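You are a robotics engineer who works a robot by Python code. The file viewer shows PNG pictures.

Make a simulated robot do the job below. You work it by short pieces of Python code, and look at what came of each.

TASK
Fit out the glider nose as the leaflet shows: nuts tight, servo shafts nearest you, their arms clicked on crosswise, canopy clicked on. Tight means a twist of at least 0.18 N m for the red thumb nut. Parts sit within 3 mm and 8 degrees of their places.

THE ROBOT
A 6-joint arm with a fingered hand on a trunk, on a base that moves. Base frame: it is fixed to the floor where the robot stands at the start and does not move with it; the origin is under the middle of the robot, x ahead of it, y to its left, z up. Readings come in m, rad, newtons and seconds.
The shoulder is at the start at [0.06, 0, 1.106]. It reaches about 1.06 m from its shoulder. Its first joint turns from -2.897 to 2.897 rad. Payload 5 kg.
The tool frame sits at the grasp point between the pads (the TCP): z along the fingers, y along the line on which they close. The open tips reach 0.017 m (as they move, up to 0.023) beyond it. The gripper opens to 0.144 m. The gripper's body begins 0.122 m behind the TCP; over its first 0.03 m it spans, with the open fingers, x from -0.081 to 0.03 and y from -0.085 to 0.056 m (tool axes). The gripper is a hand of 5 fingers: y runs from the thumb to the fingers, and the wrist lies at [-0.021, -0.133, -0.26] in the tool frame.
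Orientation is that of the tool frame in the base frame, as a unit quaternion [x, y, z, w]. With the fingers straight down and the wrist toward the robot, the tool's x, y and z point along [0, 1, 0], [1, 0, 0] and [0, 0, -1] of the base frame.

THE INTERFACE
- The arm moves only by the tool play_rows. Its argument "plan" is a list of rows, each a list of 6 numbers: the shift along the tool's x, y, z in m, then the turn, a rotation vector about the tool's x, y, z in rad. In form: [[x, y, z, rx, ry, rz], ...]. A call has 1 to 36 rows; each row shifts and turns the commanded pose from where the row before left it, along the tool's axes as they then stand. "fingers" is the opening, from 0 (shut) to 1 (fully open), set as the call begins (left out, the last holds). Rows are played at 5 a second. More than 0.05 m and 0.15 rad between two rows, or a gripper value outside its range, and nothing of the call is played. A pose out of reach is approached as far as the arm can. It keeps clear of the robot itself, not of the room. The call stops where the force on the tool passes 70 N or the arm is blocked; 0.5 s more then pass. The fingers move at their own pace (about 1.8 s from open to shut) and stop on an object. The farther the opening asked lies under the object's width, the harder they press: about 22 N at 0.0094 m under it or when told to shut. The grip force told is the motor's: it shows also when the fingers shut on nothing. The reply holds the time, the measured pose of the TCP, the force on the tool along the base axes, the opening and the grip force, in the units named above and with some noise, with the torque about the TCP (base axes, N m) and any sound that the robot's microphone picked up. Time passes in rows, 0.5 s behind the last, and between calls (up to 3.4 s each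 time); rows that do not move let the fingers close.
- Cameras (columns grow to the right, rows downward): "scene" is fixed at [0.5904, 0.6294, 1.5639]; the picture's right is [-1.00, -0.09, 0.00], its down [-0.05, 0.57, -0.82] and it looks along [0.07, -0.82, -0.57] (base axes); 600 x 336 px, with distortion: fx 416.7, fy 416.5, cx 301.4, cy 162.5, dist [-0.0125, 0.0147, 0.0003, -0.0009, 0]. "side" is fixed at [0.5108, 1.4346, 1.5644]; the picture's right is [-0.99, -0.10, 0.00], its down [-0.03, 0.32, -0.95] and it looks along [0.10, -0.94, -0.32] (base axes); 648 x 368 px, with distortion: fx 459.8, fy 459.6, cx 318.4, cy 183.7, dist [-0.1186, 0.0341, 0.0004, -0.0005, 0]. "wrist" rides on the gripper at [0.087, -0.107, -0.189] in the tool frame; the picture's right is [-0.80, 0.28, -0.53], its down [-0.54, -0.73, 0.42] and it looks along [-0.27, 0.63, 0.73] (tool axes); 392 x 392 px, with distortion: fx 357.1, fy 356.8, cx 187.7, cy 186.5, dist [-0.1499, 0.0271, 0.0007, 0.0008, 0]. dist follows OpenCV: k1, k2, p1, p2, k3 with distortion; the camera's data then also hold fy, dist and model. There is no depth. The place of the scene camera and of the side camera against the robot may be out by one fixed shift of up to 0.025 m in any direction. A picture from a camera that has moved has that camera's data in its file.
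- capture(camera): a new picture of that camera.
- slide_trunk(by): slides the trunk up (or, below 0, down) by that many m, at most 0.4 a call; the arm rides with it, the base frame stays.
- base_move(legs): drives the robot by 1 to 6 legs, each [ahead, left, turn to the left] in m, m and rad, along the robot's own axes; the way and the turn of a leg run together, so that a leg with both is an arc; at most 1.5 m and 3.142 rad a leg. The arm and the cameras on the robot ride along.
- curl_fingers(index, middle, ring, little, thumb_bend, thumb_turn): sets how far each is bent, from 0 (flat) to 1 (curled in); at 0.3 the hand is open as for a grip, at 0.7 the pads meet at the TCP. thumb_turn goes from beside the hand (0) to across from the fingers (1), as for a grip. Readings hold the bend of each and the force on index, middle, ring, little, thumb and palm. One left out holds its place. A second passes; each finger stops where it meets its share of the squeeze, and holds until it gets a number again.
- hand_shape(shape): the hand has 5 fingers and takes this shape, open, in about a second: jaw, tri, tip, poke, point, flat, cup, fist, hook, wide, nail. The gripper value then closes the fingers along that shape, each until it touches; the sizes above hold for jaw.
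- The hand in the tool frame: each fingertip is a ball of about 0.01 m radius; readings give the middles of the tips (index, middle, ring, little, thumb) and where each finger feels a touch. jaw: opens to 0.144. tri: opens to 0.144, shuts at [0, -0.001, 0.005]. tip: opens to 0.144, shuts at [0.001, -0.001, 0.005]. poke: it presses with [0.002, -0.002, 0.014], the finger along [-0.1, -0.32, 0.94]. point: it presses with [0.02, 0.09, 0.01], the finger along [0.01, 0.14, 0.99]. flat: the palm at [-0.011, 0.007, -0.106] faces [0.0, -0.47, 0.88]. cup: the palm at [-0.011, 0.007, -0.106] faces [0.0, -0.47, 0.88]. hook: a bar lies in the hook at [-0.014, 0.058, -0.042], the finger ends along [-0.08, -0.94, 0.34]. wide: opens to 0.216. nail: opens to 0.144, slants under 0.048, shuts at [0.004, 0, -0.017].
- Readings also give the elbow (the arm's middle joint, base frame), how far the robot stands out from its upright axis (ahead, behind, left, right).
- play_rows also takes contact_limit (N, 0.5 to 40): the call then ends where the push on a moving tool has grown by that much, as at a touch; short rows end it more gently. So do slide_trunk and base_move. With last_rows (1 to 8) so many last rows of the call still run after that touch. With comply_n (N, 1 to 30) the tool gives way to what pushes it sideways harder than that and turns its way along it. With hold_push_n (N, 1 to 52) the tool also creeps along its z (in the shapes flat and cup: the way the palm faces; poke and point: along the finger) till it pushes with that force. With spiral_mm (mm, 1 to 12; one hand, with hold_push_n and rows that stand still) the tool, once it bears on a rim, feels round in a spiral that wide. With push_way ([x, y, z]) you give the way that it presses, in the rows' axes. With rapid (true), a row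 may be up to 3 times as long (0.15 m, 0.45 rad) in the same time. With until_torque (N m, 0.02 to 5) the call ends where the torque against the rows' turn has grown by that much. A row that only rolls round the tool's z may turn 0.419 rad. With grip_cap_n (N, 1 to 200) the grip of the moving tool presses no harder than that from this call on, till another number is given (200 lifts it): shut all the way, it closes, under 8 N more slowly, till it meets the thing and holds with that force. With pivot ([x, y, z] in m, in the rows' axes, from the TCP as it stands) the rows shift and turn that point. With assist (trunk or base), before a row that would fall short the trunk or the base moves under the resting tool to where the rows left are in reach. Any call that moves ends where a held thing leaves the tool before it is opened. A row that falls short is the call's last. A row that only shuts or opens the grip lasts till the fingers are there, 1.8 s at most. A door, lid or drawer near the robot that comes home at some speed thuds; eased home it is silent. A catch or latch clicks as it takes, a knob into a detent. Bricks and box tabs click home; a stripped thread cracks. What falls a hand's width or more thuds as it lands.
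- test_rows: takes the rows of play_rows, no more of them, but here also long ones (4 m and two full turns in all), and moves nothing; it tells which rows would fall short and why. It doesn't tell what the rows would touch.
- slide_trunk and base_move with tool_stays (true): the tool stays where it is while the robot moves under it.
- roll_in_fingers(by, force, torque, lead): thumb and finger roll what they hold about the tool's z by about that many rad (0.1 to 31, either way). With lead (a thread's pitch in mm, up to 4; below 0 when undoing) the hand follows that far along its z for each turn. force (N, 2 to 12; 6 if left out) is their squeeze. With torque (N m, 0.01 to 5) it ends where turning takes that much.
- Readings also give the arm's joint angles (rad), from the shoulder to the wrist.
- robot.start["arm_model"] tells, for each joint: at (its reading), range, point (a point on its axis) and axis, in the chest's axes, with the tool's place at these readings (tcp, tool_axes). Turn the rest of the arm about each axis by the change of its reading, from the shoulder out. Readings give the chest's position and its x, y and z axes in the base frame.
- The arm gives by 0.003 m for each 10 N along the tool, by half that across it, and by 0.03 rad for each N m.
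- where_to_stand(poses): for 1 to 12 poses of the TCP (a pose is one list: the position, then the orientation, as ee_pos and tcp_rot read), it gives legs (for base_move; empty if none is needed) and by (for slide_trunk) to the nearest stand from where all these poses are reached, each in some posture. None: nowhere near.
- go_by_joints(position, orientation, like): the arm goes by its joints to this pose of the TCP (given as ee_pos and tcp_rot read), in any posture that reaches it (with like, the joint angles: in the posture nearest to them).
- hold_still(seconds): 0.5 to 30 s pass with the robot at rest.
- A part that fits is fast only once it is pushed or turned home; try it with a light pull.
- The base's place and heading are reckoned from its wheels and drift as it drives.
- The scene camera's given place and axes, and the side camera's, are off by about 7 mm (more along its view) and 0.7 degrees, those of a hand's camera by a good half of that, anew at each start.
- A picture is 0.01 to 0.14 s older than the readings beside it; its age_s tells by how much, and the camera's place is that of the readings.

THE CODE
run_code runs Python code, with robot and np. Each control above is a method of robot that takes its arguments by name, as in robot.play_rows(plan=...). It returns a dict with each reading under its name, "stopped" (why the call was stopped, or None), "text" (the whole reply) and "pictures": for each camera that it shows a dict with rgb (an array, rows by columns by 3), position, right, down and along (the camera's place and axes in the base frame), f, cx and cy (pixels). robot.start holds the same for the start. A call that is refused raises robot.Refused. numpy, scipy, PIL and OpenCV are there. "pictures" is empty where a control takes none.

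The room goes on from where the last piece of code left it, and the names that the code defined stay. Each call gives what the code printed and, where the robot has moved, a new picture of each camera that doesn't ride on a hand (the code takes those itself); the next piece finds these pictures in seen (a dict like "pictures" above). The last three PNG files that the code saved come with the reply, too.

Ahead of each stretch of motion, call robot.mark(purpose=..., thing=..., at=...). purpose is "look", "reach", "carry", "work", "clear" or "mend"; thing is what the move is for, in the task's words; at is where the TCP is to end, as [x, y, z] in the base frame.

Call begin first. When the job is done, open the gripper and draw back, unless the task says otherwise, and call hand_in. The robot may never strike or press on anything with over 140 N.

Request:
begin()

```text
The code runs in /workdir/runs/start0.
t: 0.0
ee_pos: [0.4178, 0.3001, 1.1169]
tcp_rot: [0.708, 0.707, 0.0, 0.0]
ft_force: [0.3, -0.4, 0.0]
ft_torque: [0.02, -0.01, 0.01]
grip_width: 0.144
gripper_force: 0.1
shape: jaw
bend: [0.3, 0.3, 0.3, 0.3, 0.3, 0.97]
finger forces: [0.0, 0.0, 0.0, 0.0, 0.0, 0.1]
fingertips: [[0.009, 0.0822, 0.0056], [-0.0163, 0.0815, 0.0063], [-0.0394, 0.0836, 0.0006], [-0.0611, 0.0798, -0.0253], [0.0, -0.0829, 0.0028]]
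joint angles: [-0.89, -0.244, 0.0, 2.11, -0.916, 1.094, 0.883]
elbow: [0.032, -0.0393, 1.4582]
trunk travel left (down, up): [-0.515, 0.075]
robot x, y, heading: [0.0023, 0.0036, -0.004]
stands out: [0.525, 0.319, 0.404, 0.319]
chest position: [-0.0001, 0.0, 1.106]
chest axes: [[1.0, 0.0, -0.0002], [0.0, 1.0, -0.001], [0.0002, 0.001, 1.0]]
at 0 s; pictures: scene, side
```

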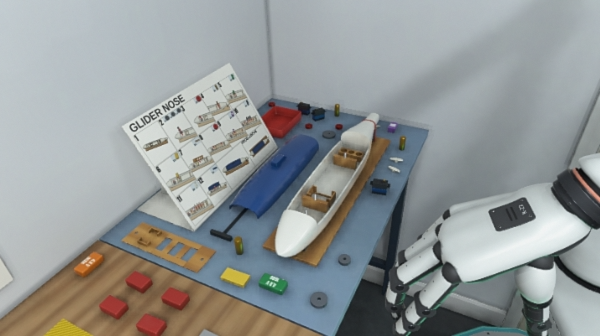

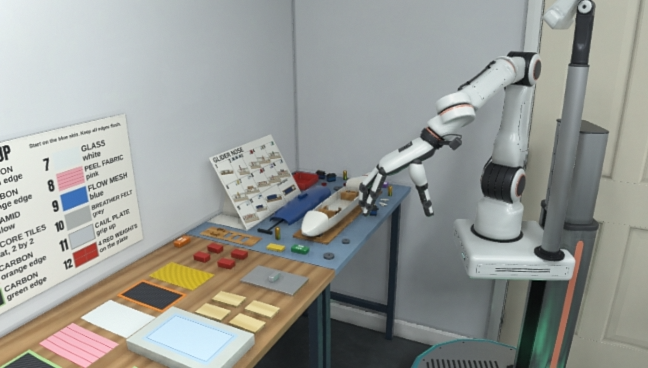

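```python
import numpy as np, cv2, json
from PIL import Image
s=robot.start
print(s.keys())
for k,v in s.items():
    if k not in('pictures','text'): print(k,v)
for c,p in s['pictures'].items():
    print(c,{k:v for k,v in p.items() if k!='rgb'})
def up(rgb,box=None,k=3,name='a.png'):
    im=Image.fromarray(rgb)
    if box: im=im.crop(box)
    im=im.resize((int(im.width*k),int(im.height*k)),Image.LANCZOS); im.save(name)
up(s['pictures']['scene']['rgb'],(100,50,440,336),4,'a.png')
w=robot.capture(camera='wrist')
print(w.keys())
print({k:v for k,v in w['pictures']['wrist'].items() if k!='rgb'})
up(w['pictures']['wrist']['rgb'],None,2.5,'b.png')
up(s['pictures']['scene']['rgb'],(115,55,285,235),7,'c.png')
```

```text
dict_keys(['stopped', 'text', 't', 'ee_pos', 'tcp_rot', 'ft_force', 'ft_torque', 'grip_width', 'gripper_force', 'shape', 'bend', 'finger forces', 'fingertips', 'joint angles', 'elbow', 'trunk travel left (down, up)', 'robot x, y, heading', 'stands out', 'chest position', 'chest axes', 'pictures', 'arm_model'])
stopped None
t 0.0
ee_pos [0.4178, 0.3001, 1.1169]
tcp_rot [0.708, 0.707, 0.0, 0.0]
ft_force [0.3, -0.4, 0.0]
ft_torque [0.02, -0.01, 0.01]
grip_width 0.144
gripper_force 0.1
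shape jaw
bend [0.3, 0.3, 0.3, 0.3, 0.3, 0.97]
finger forces [0.0, 0.0, 0.0, 0.0, 0.0, 0.1]
fingertips [[0.009, 0.0822, 0.0056], [-0.0163, 0.0815, 0.0063], [-0.0394, 0.0836, 0.0006], [-0.0611, 0.0798, -0.0253], [0.0, -0.0829, 0.0028]]
joint angles [-0.89, -0.244, 0.0, 2.11, -0.916, 1.094, 0.883]
elbow [0.032, -0.0393, 1.4582]
trunk travel left (down, up) [-0.515, 0.075]
robot x, y, heading [0.0023, 0.0036, -0.004]
stands out [0.525, 0.319, 0.404, 0.319]
chest position [-0.0001, 0.0, 1.106]
chest axes [[1.0, 0.0, -0.0002], [0.0, 1.0, -0.001], [0.0002, 0.001, 1.0]]
arm_model {'at': [-0.89029, -0.24487, 0.0, 2.10958, -0.91543, 1.09432, 0.88383], 'range': [[-2.86234, 2.86234], [-1.46608, 2.05949], [0.0, 0.0], [0.03491, 2.56563], [-2.86234, 2.86234], [-2.86234, 2.86234], [-3.00197, 3.00197]], 'point': [[0.0598, -0.0009, -0.1714], [0.0598, -0.0011, 0.0003], [0.0436, -0.0212, 0.1032], [0.0297, -0.0385, 0.3529], [0.1159, 0.068, 0.3524], [0.2839, 0.2756, 0.2718], [0.326, 0.2757, 0.2159]], 'axis': [[0.0002, 0.001, -1.0], [-0.7773, 0.6291, 0.0005], [0.0, 0.0, 0.0], [-0.7773, 0.6291, 0.0005], [0.6022, 0.7442, -0.289], [-0.234, 0.5502, -0.8016], [0.6017, 0.0013, -0.7988]], 'slides': [False, False, False, False, False, False, False], 'tcp': [0.4171, 0.2973, 0.0116], 'tool_axes': [[-0.0004, 1.0, 0.0013], [1.0, 0.0004, -0.0002], [-0.0002, 0.0014, -1.0]]}
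scene {'position': array([0.5904, 0.6294, 1.5639]), 'right': array([-0.9963, -0.0856,  0.    ]), 'down': array([-0.0486,  0.5653, -0.8235]), 'along': array([ 0.0705, -0.8205, -0.5674]), 'f': 416.7, 'cx': 301.4, 'cy': 162.5, 'fy': 416.5, 'dist': array([-0.0125,  0.0147,  0.0003, -0.0009,  0.    ]), 'model': 'radial', 'age_s': 0.029}
wrist {'position': array([0.3102, 0.3858, 1.3052]), 'right': array([ 0.2847, -0.796 ,  0.5342]), 'down': array([-0.7255, -0.5431, -0.4227]), 'along': array([ 0.6265, -0.2672, -0.7321]), 'f': 357.1, 'cx': 187.7, 'cy': 186.5, 'fy': 356.8, 'dist': array([-0.1499,  0.0271,  0.0007,  0.0008,  0.    ]), 'model': 'radial', 'age_s': 0.038}
side {'position': array([0.5108, 1.4346, 1.5644]), 'right': array([-0.9949, -0.1011,  0.    ]), 'down': array([-0.0325,  0.32  , -0.9469]), 'along': array([ 0.0958, -0.942 , -0.3216]), 'f': 459.8, 'cx': 318.4, 'cy': 183.7, 'fy': 459.6, 'dist': array([-0.1186,  0.0341,  0.0004, -0.0005,  0.    ]), 'model': 'radial', 'age_s': 0.023}
dict_keys(['stopped', 'text', 'taken', 'pictures'])
{'position': array([0.3102, 0.3858, 1.3052]), 'right': array([ 0.2847, -0.796 ,  0.5342]), 'down': array([-0.7255, -0.5431, -0.4227]), 'along': array([ 0.6265, -0.2672, -0.7321]), 'f': 357.1, 'cx': 187.7, 'cy': 186.5, 'fy': 356.8, 'dist': array([-0.1499,  0.0271,  0.0007,  0.0008,  0.    ]), 'model': 'radial', 'age_s': 0.038}
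at 0 s; pictures: a.png, b.png, c.png
```

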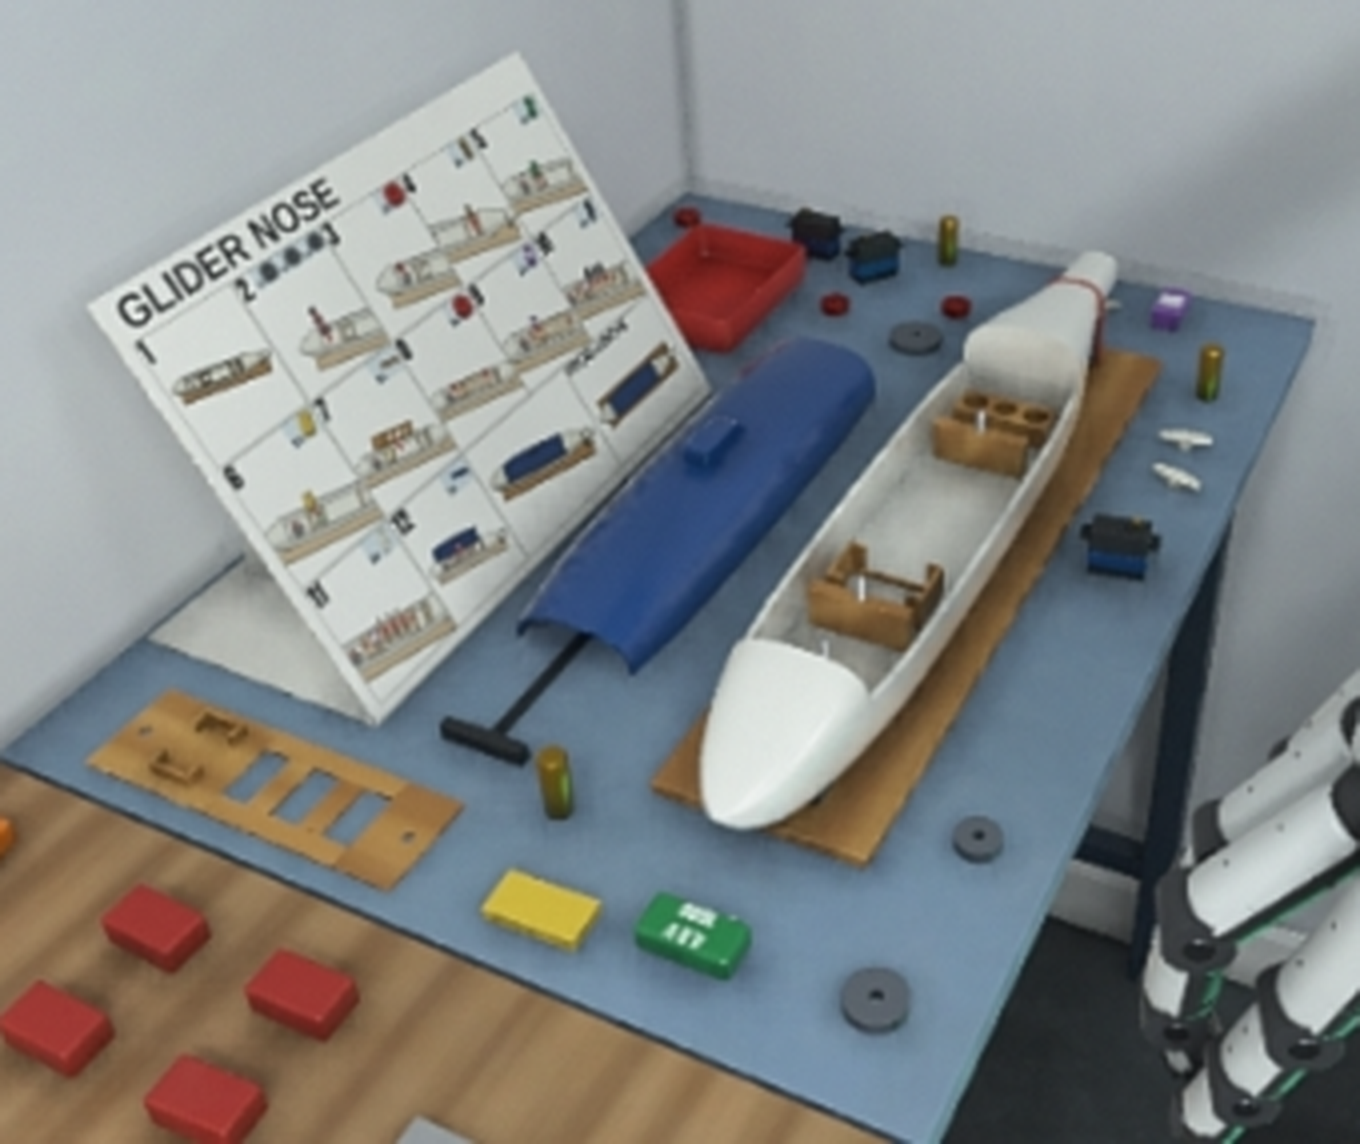

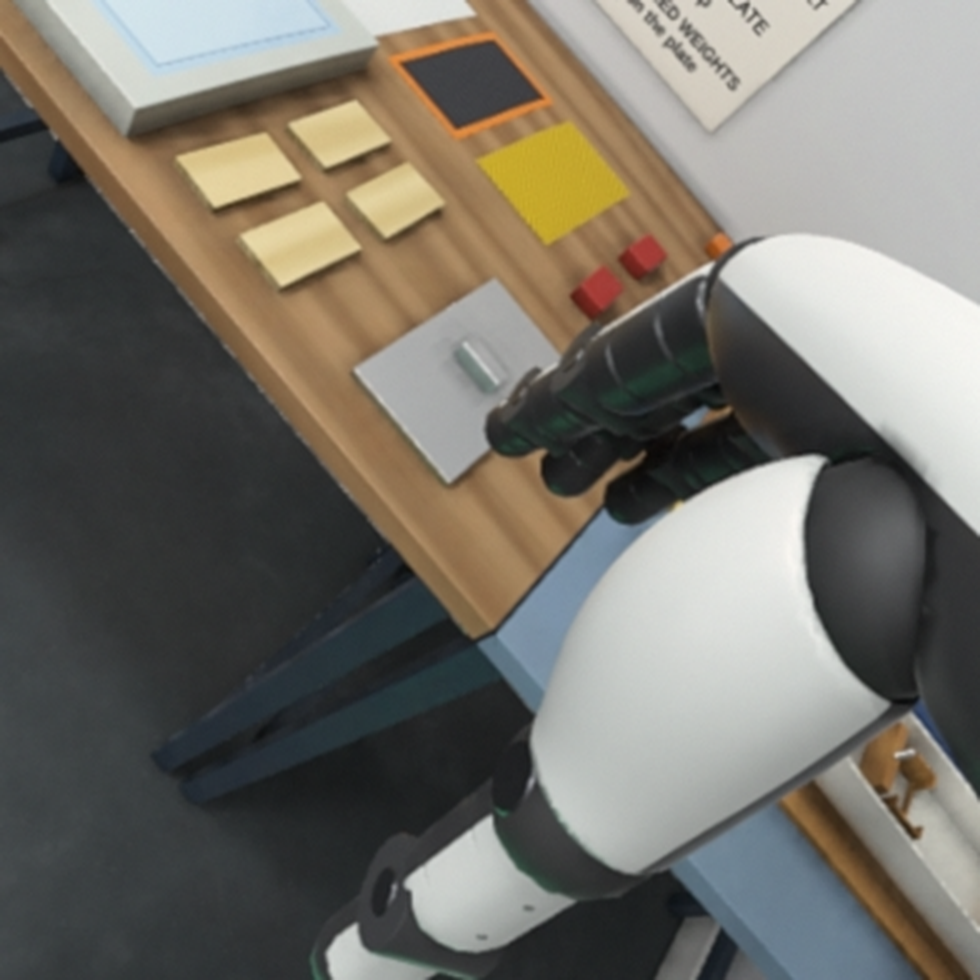

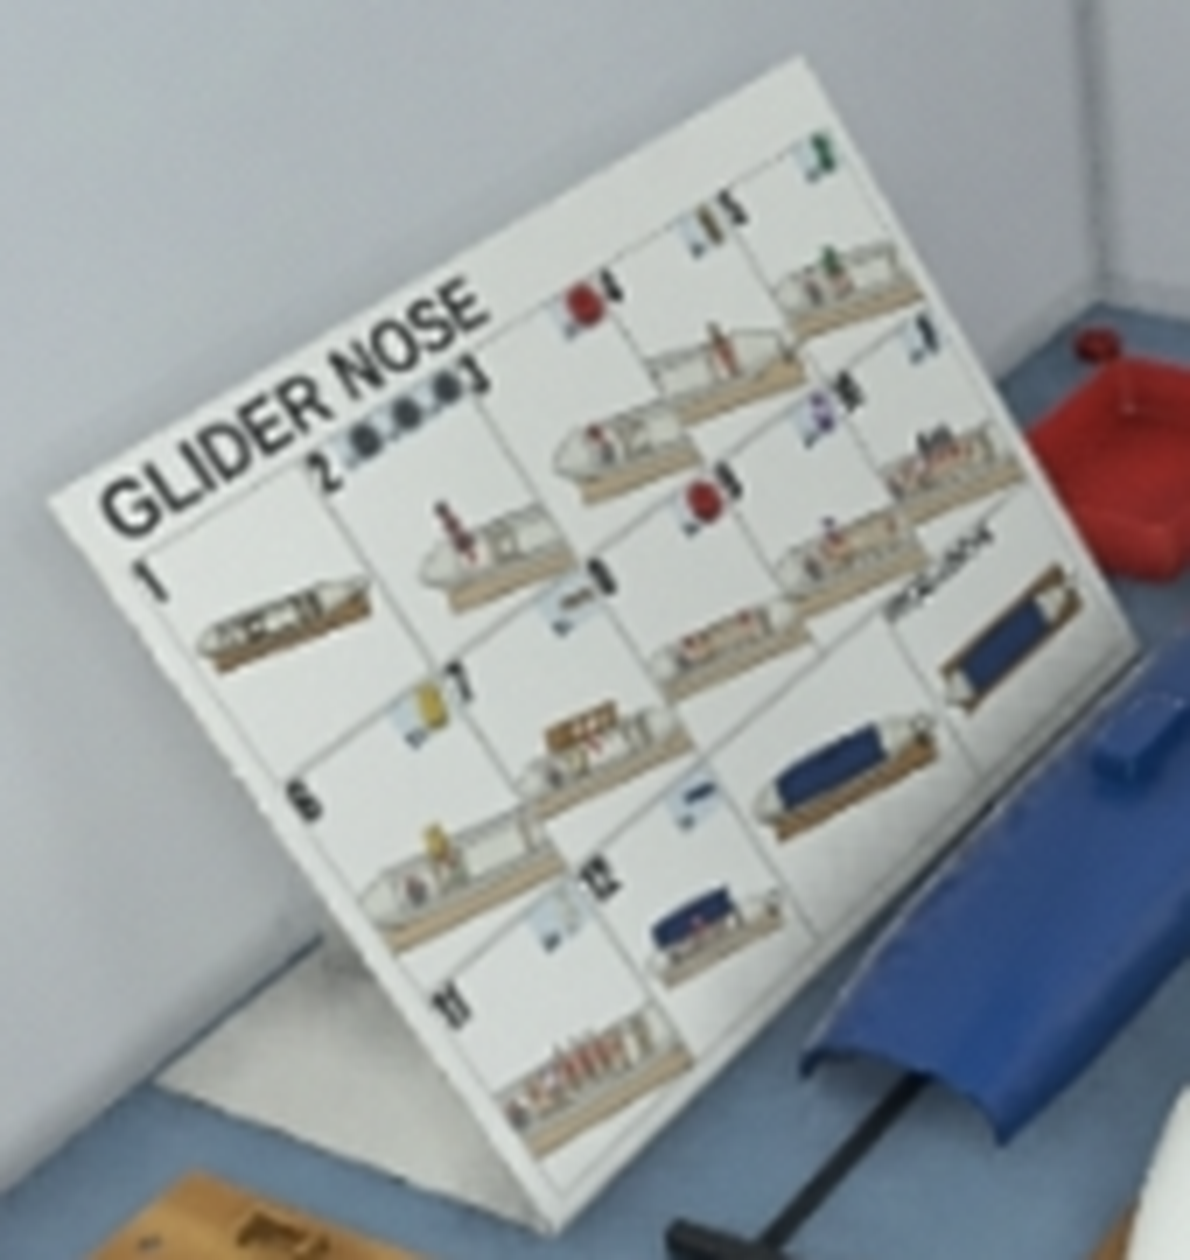

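```python
from scipy.spatial.transform import Rotation as Rot
from PIL import ImageDraw
import os
def cap(cam,n=6):
    acc=None
    for i in range(n):
        p=robot.capture(camera=cam)['pictures'][cam]
        a=p['rgb'].astype(np.float32)
        acc=a if acc is None else acc+a
    q=dict(p); q['rgbf']=acc/n; q['rgb']=np.clip(acc/n+0.5,0,255).astype(np.uint8); return q
def Kof(p): return np.array([[p['f'],0,p['cx']],[0,p['fy'],p['cy']],[0,0,1.]])
def Rof(p):
    M=np.array([p['right'],p['down'],p['along']],float).T
    U,S,Vt=np.linalg.svd(M); return U@Vt
def ray(p,uv):
    x=cv2.undistortPointsIter(np.array([[uv]],float),Kof(p),np.array(p['dist'],float),None,None,(3,50,1e-9))[0,0]
    d=Rof(p)@np.array([x[0],x[1],1]); return np.array(p['position'],float),d/np.linalg.norm(d)
def onz(p,uv,z):
    o,d=ray(p,uv); return o+d*(z-o[2])/d[2]
def proj(p,P):
    P=np.atleast_2d(np.array(P,float)); X=(P-p['position'])@Rof(p)
    x=X[:,0]/X[:,2]; y=X[:,1]/X[:,2]; k1,k2,p1,p2,k3=p['dist']; r2=x*x+y*y
    f=1+k1*r2+k2*r2*r2+k3*r2**3
    xd=x*f+2*p1*x*y+p2*(r2+2*x*x); yd=y*f+p1*(r2+2*y*y)+2*p2*x*y
    return np.c_[p['f']*xd+p['cx'],p['fy']*yd+p['cy']]
def tri(obs):
    A=np.zeros((3,3));b=np.zeros(3);rs=[]
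    for p,uv in obs:
        o,d=ray(p,uv);M=np.eye(3)-np.outer(d,d);A+=M;b+=M@o;rs.append((o,M))
    X=np.linalg.solve(A,b); return X,[round(float(np.linalg.norm(M@(X-o))),4) for o,M in rs]
def view(p,box=None,k=4,name='a.png',grid=10,pts=None,gamma=1.0):
    rgb=p['rgb']
    if box is None: box=(0,0,rgb.shape[1],rgb.shape[0])
    if gamma!=1: rgb=(255*(p.get('rgbf',rgb)/255.)**gamma).astype(np.uint8)
    im=Image.fromarray(rgb).crop(box); im=im.resize((int(im.width*k),int(im.height*k)),Image.BICUBIC)
    d=ImageDraw.Draw(im)
    if grid:
        for x in range(int(np.ceil(box[0]/grid))*grid,box[2],grid):
            X=(x-box[0]+.5)*k; d.line([(X,0),(X,8)],fill=(255,255,0)); d.text((X+2,8),str(x),fill=(255,255,0))
            for y in range(int(np.ceil(box[1]/grid))*grid,box[3],grid):
                Y=(y-box[1]+.5)*k; d.point([(X,Y),(X+1,Y),(X,Y+1),(X-1,Y),(X,Y-1)],fill=(255,0,255))
        for y in range(int(np.ceil(box[1]/grid))*grid,box[3],grid):
            Y=(y-box[1]+.5)*k; d.line([(0,Y),(8,Y)],fill=(255,255,0)); d.text((10,Y-5),str(y),fill=(255,255,0))
    if pts is not None:
        for u,v in pts:
            X=(u-box[0]+.5)*k;Y=(v-box[1]+.5)*k; d.line([(X-5,Y),(X+5,Y)],fill=(0,255,0)); d.line([(X,Y-5),(X,Y+5)],fill=(0,255,0))
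    im.save(name)
np.set_printoptions(precision=4,suppress=True)
S0=cap('scene',24); D0=cap('side',24); W0=cap('wrist',12)
view(S0,(250,85,440,215),7,'a.png')
view(S0,(100,190,380,336),5,'b.png')
view(D0,(190,125,420,285),6,'c.png')
```

```text
at 0 s; pictures: a.png, b.png, c.png
```

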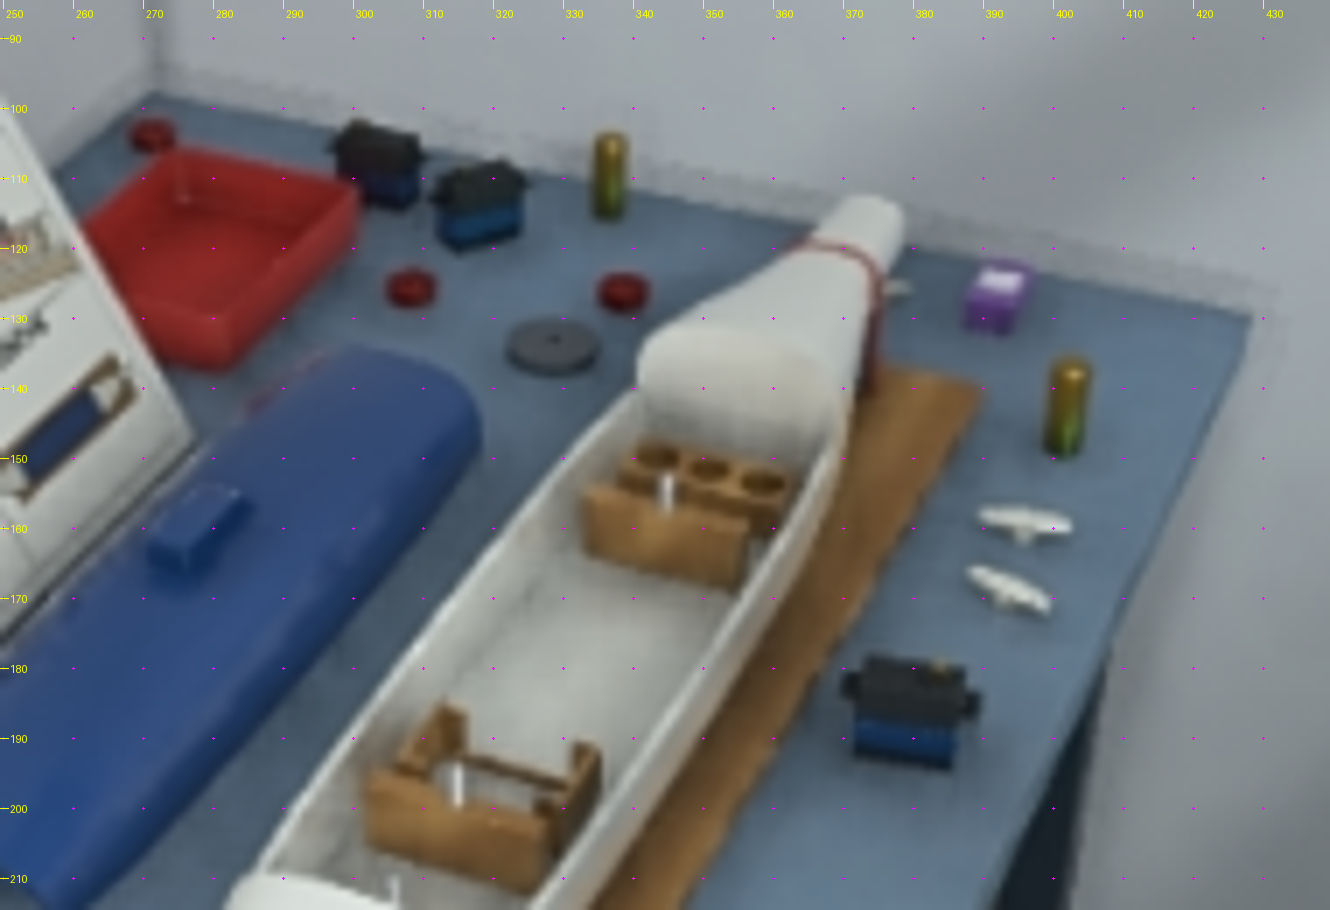

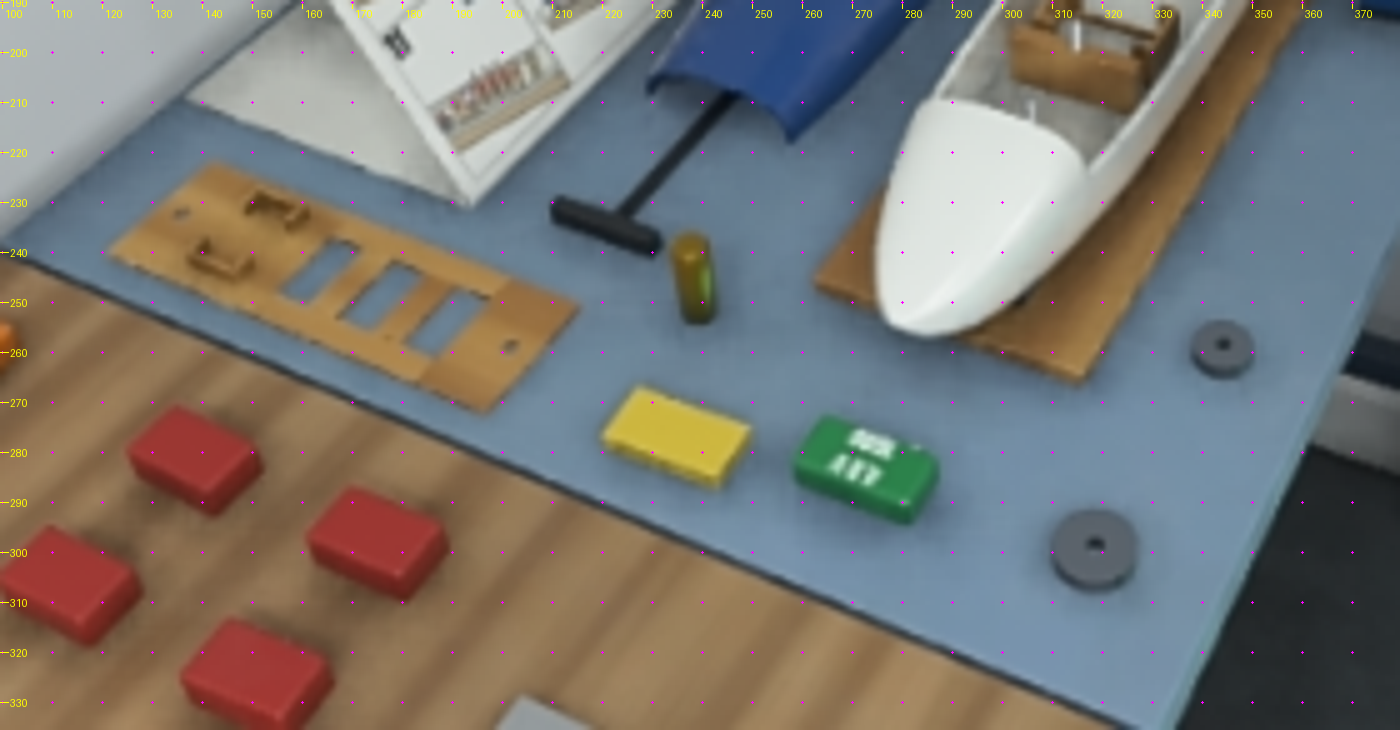

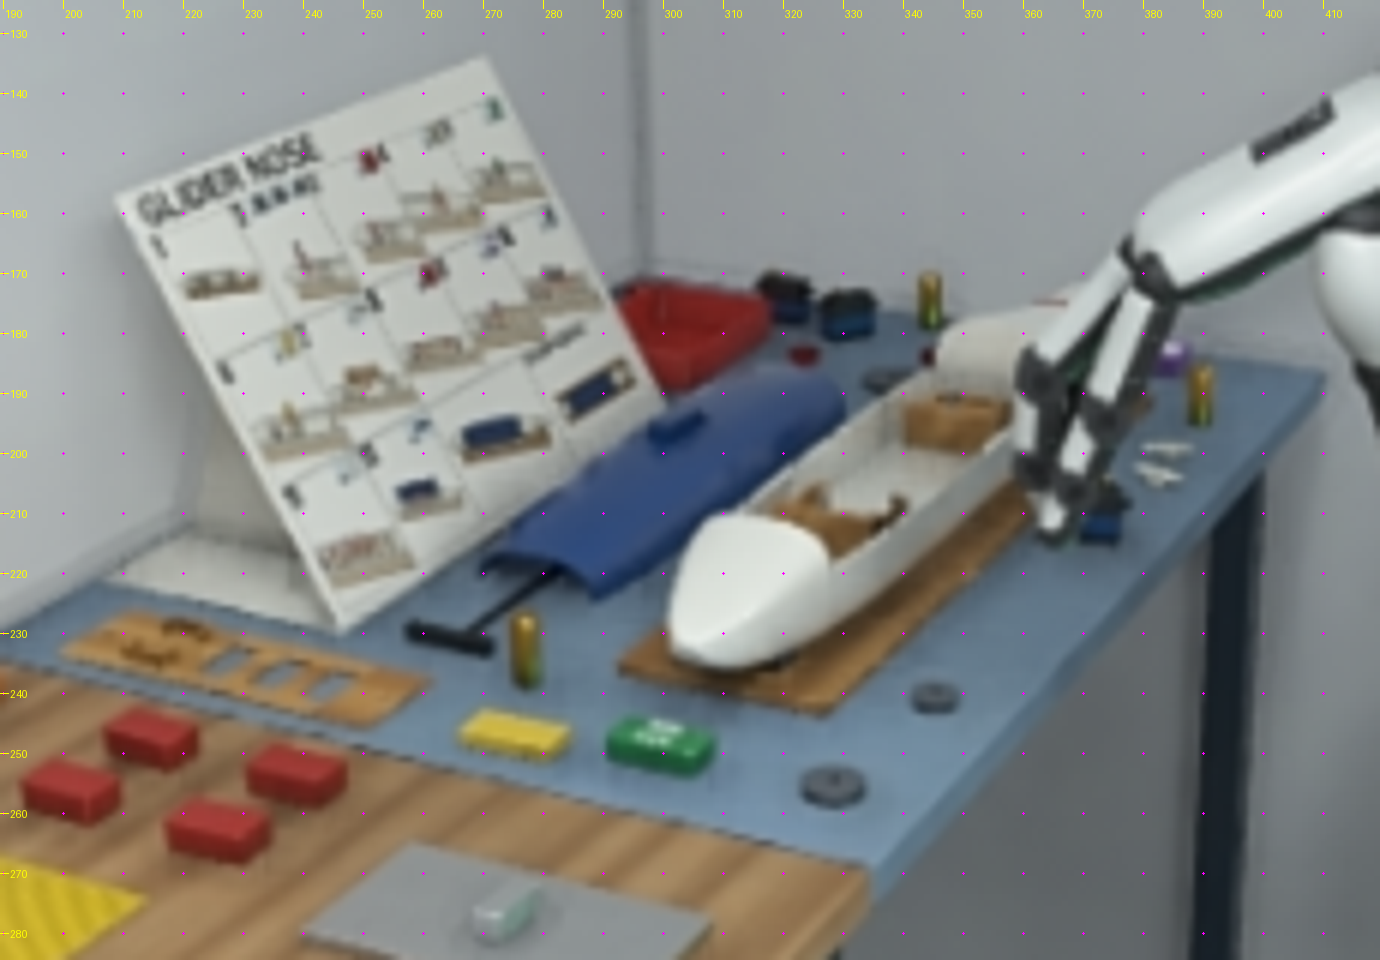

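```python
pairs={'leaf BL':((194,231),(246.5,230)),'leaf TL':((122,126),(208.3,157.5)),'leaf TR':((229.5,62.7),(270.3,133.5)),'leaf BR':((277.5,147),(300.5,191.5)),
'disc mid':((344,258.3),(345.2,239.7)),'disc near':((318.5,298.3),(328.2,254.3)),'board corner':((316,264.5),(327.5,242.3)),'board c2':((262.5,246),(292.3,235.2)),
'slugA top':((237.7,238),(277,227.5)),'slugB top':((402.5,137),(389.7,186)),'slugC top':((337,104.3),(344.5,170.3)),'table corner':((428.5,129.5),(410.5,186.2)),
'tray c':((215.5,251),(261.3,237.6)),'tray c2':((121,240),(199.5,232.7)),'nut':((308.3,125),(323.5,183)),'handle':((279,158),(302.5,194.5))}
for k,(a,b) in pairs.items(): print(k,*tri([(S0,a),(D0,b)]))
```

```text
leaf BL [ 0.9249 -0.0881  0.8509] [0.0097, 0.0097]
leaf TL [ 1.0749 -0.1558  1.1037] [0.0114, 0.0114]
leaf TR [ 0.9056 -0.4942  1.1258] [0.0122, 0.0122]
leaf BR [ 0.7635 -0.4098  0.8967] [0.0121, 0.0121]
disc mid [ 0.5578 -0.0083  0.8717] [0.0065, 0.0065]
disc near [0.6082 0.0972 0.8666] [0.0065, 0.0065]
board corner [0.6179 0.0099 0.8671] [0.0062, 0.0062]
board c2 [ 0.7457 -0.0383  0.8641] [0.0083, 0.0083]
slugA top [ 0.7984 -0.0287  0.8952] [0.0081, 0.0081]
slugB top [ 0.3888 -0.447   0.9254] [0.0065, 0.0065]
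slugC top [ 0.5884 -0.6298  0.933 ] [0.0094, 0.0094]
table corner [ 0.2878 -0.5626  0.8888] [0.0065, 0.0065]
tray c [ 0.8543 -0.0238  0.8546] [0.0096, 0.0096]
tray c2 [ 1.0934 -0.0486  0.8471] [0.0105, 0.0105]
nut [ 0.6803 -0.5644  0.8876] [0.0101, 0.0101]
handle [ 0.7454 -0.3265  0.914 ] [0.0101, 0.0101]
at 0 s; pictures: none, as the robot has not moved
```

```python
def topview(p,z,x0,x1,y0,y1,res=0.001,name='a.png',R=np.eye(2),o=np.zeros(2),grid=0.05,pts=None,save=True):
    # rows: x from x1 (top) to x0; cols: y from y1 (left) to y0
    xs=np.arange(x1,x0,-res); ys=np.arange(y1,y0,-res)
    X,Y=np.meshgrid(xs,ys,indexing='ij'); Q=np.c_[X.ravel(),Y.ravel()]@R.T+o
    P=np.c_[Q,np.full(len(Q),z)]
    uv=proj(p,P); Xc=(P-p['position'])@Rof(p); bad=(Xc[:,2]<0.02)|(np.hypot(Xc[:,0],Xc[:,1])>1.1*Xc[:,2]); uv[bad]=-10
    uv=uv.reshape(len(xs),len(ys),2).astype(np.float32)
    im=cv2.remap(p['rgb'],uv[...,0],uv[...,1],cv2.INTER_CUBIC)
    if not save: return im
    im=Image.fromarray(im); d=ImageDraw.Draw(im)
    if grid:
        for x in np.arange(np.ceil(x0/grid)*grid,x1,grid):
            r=(x1-x)/res; d.text((2,r-5),'%.3f'%x,fill=(255,255,0))
            for y in np.arange(np.ceil(y0/grid)*grid,y1,grid):
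                c=(y1-y)/res; d.line([(c-2,r),(c+2,r)],fill=(255,0,255)); d.line([(c,r-2),(c,r+2)],fill=(255,0,255))
        for y in np.arange(np.ceil(y0/grid)*grid,y1,grid):
            d.text(((y1-y)/res-12,2),'%.3f'%y,fill=(255,255,0))
    if pts is not None:
        for q in pts:
            r=(x1-q[0])/res;c=(y1-q[1])/res; d.line([(c-6,r),(c+6,r)],fill=(0,255,0)); d.line([(c,r-6),(c,r+6)],fill=(0,255,0))
    if name: im.save(name)
    return im
topview(S0,0.87,0.2,1.2,-0.9,0.3,0.001,'a.png')
for k,uv in {'fr':(428.5,129.5),'f2':(333,335),'br':(271,97.5),'seam1':(103,240),'seam2':(325,334)}.items(): print(k,onz(S0,uv,0.87))
AM=robot.start['arm_model']
def fk(q,chest=None,full=False):
    T=np.eye(4);Ts=[]
    for i in range(7):
        a=np.array(AM['axis'][i]);
        if i!=2:
            a=a/np.linalg.norm(a);p=np.array(AM['point'][i]);R=Rot.from_rotvec(a*(q[i]-AM['at'][i])).as_matrix()
            M=np.eye(4);M[:3,:3]=R;M[:3,3]=p-R@p;T=T@M
        Ts.append(T.copy())
    E=np.eye(4);U,S_,Vt=np.linalg.svd(np.array(AM['tool_axes']).T);E[:3,:3]=U@Vt;E[:3,3]=AM['tcp']
    if full: return T@E,Ts
    return T@E
print(fk(robot.start['joint angles']))
view(D0,(400,0,648,368),3,'b.png',20)
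```

```text
fr [ 0.2723 -0.6029  0.87  ]
f2 [0.5709 0.1771 0.87  ]
br [ 0.8288 -0.7977  0.87  ]
seam1 [ 1.1066 -0.0199  0.87  ]
seam2 [0.5856 0.1763 0.87  ]
[[-0.0012  1.     -0.0004  0.4172]
 [ 1.      0.0012 -0.0004  0.297 ]
 [-0.0004 -0.0004 -1.      0.0111]
 [ 0.      0.      0.      1.    ]]
at 0 s; pictures: a.png, b.png
```

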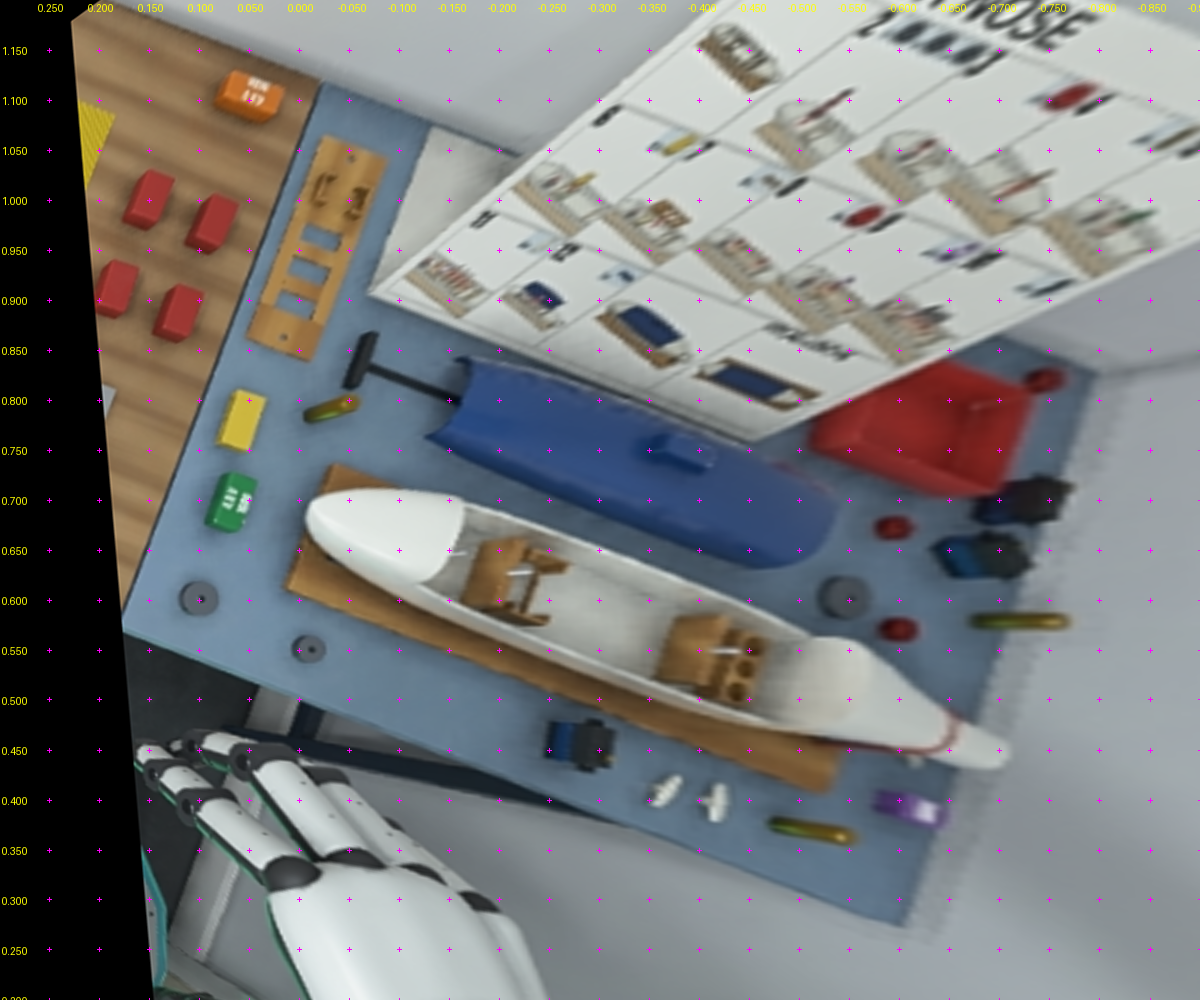

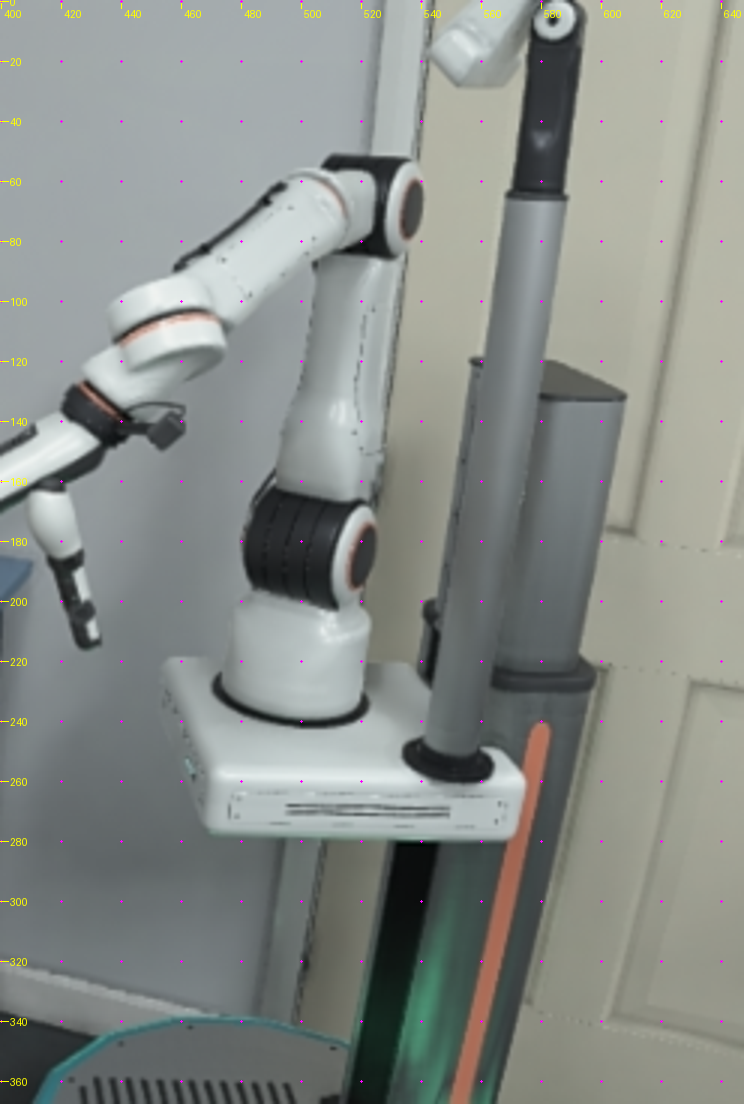

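```python
TH=np.radians(-20.5)
def Rz(a): return np.array([[np.cos(a),-np.sin(a),0],[np.sin(a),np.cos(a),0],[0,0,1.]])
RT=Rz(TH)
def T2B(p): return RT@np.array(p,float)
def B2T(p): return np.array(p,float)@RT
HOME=np.array([[0,1,0],[1,0,0],[0,0,-1.]]).T
def Rdown(yaw_deg): return Rz(TH+np.radians(yaw_deg))@HOME   # yaw from table-aligned home
rng=np.array(AM['range']); J=[0,1,3,4,5,6]
_A=[np.array(a)/(np.linalg.norm(a) or 1) for a in AM['axis']]; _P=[np.array(p) for p in AM['point']]
def jac(q):
    T,Ts=fk(q,full=True);Jm=np.zeros((6,6))
    for c,i in enumerate(J):
        a=Ts[i][:3,:3]@_A[i];p=Ts[i][:3,:3]@_P[i]+Ts[i][:3,3]
        Jm[:3,c]=np.cross(a,T[:3,3]-p);Jm[3:,c]=a
    return T,Jm
def ik(pc,Rc,q0,it=60):
    q=np.array(q0,float)
    for k in range(it):
        T,Jm=jac(q);e=np.r_[pc-T[:3,3],Rot.from_matrix(Rc@T[:3,:3].T).as_rotvec()]
        if np.linalg.norm(e)<1e-4: return q,True,np.linalg.svd(Jm*np.array([1,1,1,.3,.3,.3])[:,None])[1][-1]
        dq=Jm.T@np.linalg.solve(Jm@Jm.T+1e-4*np.eye(6),e);dq*=min(1,0.3/np.abs(dq).max())
        q[J]+=dq;q=np.clip(q,rng[:,0],rng[:,1])
    return q,False,0
items={'discM':(.527,.304,.875),'discL':(.757,-.30,.875),'nut3':(1.027,-.406,.875),'slugC':(.779,-.433,.9),'tray':(.897,.314,.875),'rx':(.577,-.415,.88),'servo1':(.516,-.08,.9),'servo3':(.893,-.403,.9),'nose':(.65,.10,.92),'mid':(.65,-.05,.93),'rear':(.65,-.2,.93)}
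qs=np.array(robot.start['joint angles'])
def ikpath(pc,Rc,q0,n=10):
    T=fk(q0);rv=Rot.from_matrix(Rc@T[:3,:3].T).as_rotvec();q=q0
    for s in np.linspace(0,1,n+1)[1:]:
        q,ok,sv=ik(T[:3,3]+s*(pc-T[:3,3]),Rot.from_rotvec(s*rv).as_matrix()@T[:3,:3],q,25)
    return q,ok,sv
qmid,ok,sv=ikpath(np.array([0.55,0,-0.1]),HOME,qs);print(qmid,ok,sv)
for u0 in (0.05,0.12,0.2):
    print('stand',u0)
    for k,p in items.items():
        out=[]
        for yaw in (-135,-90,-45,0,45,90,135):
            q,ok,sv=ikpath(np.array(p)-[u0,-0.05,1.106],Rz(np.radians(yaw))@HOME,qmid,6)
            out.append('%4d:%s'%(yaw,'%.3f'%sv if ok else ' --- '))
        print('%8s'%k,*out)
```

```text
[ 0.0561 -0.1245  0.      2.2858  0.0015  0.3897 -0.2379] True 0.041607386244400885
stand 0.05
   discM -135:0.071  -90:0.091  -45:0.112    0:0.064   45:0.011   90:0.088  135:0.109
   discL -135:0.045  -90:0.092  -45:0.049    0:0.052   45:0.087   90: ---   135: --- 
    nut3 -135: ---   -90: ---   -45: ---     0: ---    45: ---    90: ---   135: --- 
   slugC -135: ---   -90:0.075  -45:0.059    0:0.075   45: ---    90: ---   135: --- 
    tray -135: ---   -90: ---   -45: ---     0:0.052   45:0.040   90: ---   135: --- 
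      rx -135:0.100  -90:0.086  -45:0.013    0:0.071   45:0.105   90: ---   135: --- 
  servo1 -135:0.121  -90:0.127  -45:0.068    0: ---    45:0.091   90:0.131  135: --- 
  servo3 -135: ---   -90: ---   -45:0.059    0:0.042   45: ---    90: ---   135: --- 
    nose -135:0.071  -90:0.101  -45:0.103    0:0.031   45:0.062   90:0.113  135:0.091
     mid -135:0.087  -90:0.113  -45:0.082    0:0.020   45:0.090   90:0.113  135: --- 
    rear -135:0.092  -90:0.112  -45:0.057    0:0.040   45:0.110   90:0.100  135: --- 
stand 0.12
   discM -135:0.090  -90:0.102  -45:0.118    0:0.072   45:0.006   90:0.078  135:0.119
   discL -135:0.080  -90:0.100  -45:0.037    0:0.048   45:0.101   90:0.070  135: --- 
    nut3 -135: ---   -90: ---   -45: ---     0: ---    45: ---    90: ---   135: --- 
   slugC -135:0.051  -90:0.090  -45:0.044    0:0.075   45:0.069   90: ---   135: --- 
    tray -135: ---   -90: ---   -45:0.037    0:0.068   45:0.067   90: ---   135: --- 
      rx -135:0.112  -90:0.077  -45:0.002    0:0.077   45:0.113   90: ---   135: --- 
  servo1 -135:0.132  -90:0.130  -45: ---     0: ---    45: ---    90:0.136  135: --- 
  servo3 -135: ---   -90:0.059  -45:0.066    0:0.072   45: ---    90: ---   135: --- 
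    nose -135:0.093  -90:0.114  -45:0.107    0:0.031   45:0.056   90:0.122  135:0.110
     mid -135:0.106  -90:0.123  -45:0.082    0:0.015   45:0.089   90:0.125  135: --- 
    rear -135:0.109  -90:0.117  -45:0.050    0:0.041   45:0.116   90:0.114  135: --- 
stand 0.2
   discM -135:0.105  -90:0.111  -45:0.123    0:0.083   45:0.012   90:0.065  135:0.125
   discL -135:0.102  -90:0.100  -45:0.027    0:0.049   45:0.111   90:0.095  135: --- 
    nut3 -135: ---   -90: ---   -45:0.064    0:0.054   45: ---    90: ---   135: --- 
   slugC -135:0.085  -90:0.092  -45:0.028    0:0.075   45:0.092   90: ---   135: --- 
    tray -135: ---   -90: ---   -45:0.077    0:0.063   45:0.051   90:0.076  135: --- 
      rx -135:0.119  -90:0.065  -45:0.011    0:0.086   45:0.121   90: ---   135: --- 
  servo1 -135:0.142  -90: ---   -45: ---     0: ---    45: ---    90:0.131  135: --- 
  servo3 -135:0.032  -90:0.088  -45:0.050    0:0.072   45:0.065   90: ---   135: --- 
    nose -135:0.111  -90:0.125  -45:0.113    0:0.037   45:0.051   90:0.125  135:0.125
     mid -135:0.122  -90:0.132  -45:0.083    0: ---    45:0.090   90:0.134  135: --- 
    rear -135:0.124  -90:0.119  -45:0.044    0:0.048   45:0.123   90:0.126  135: ---
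at 0 s; pictures: none, as the robot has not moved
```

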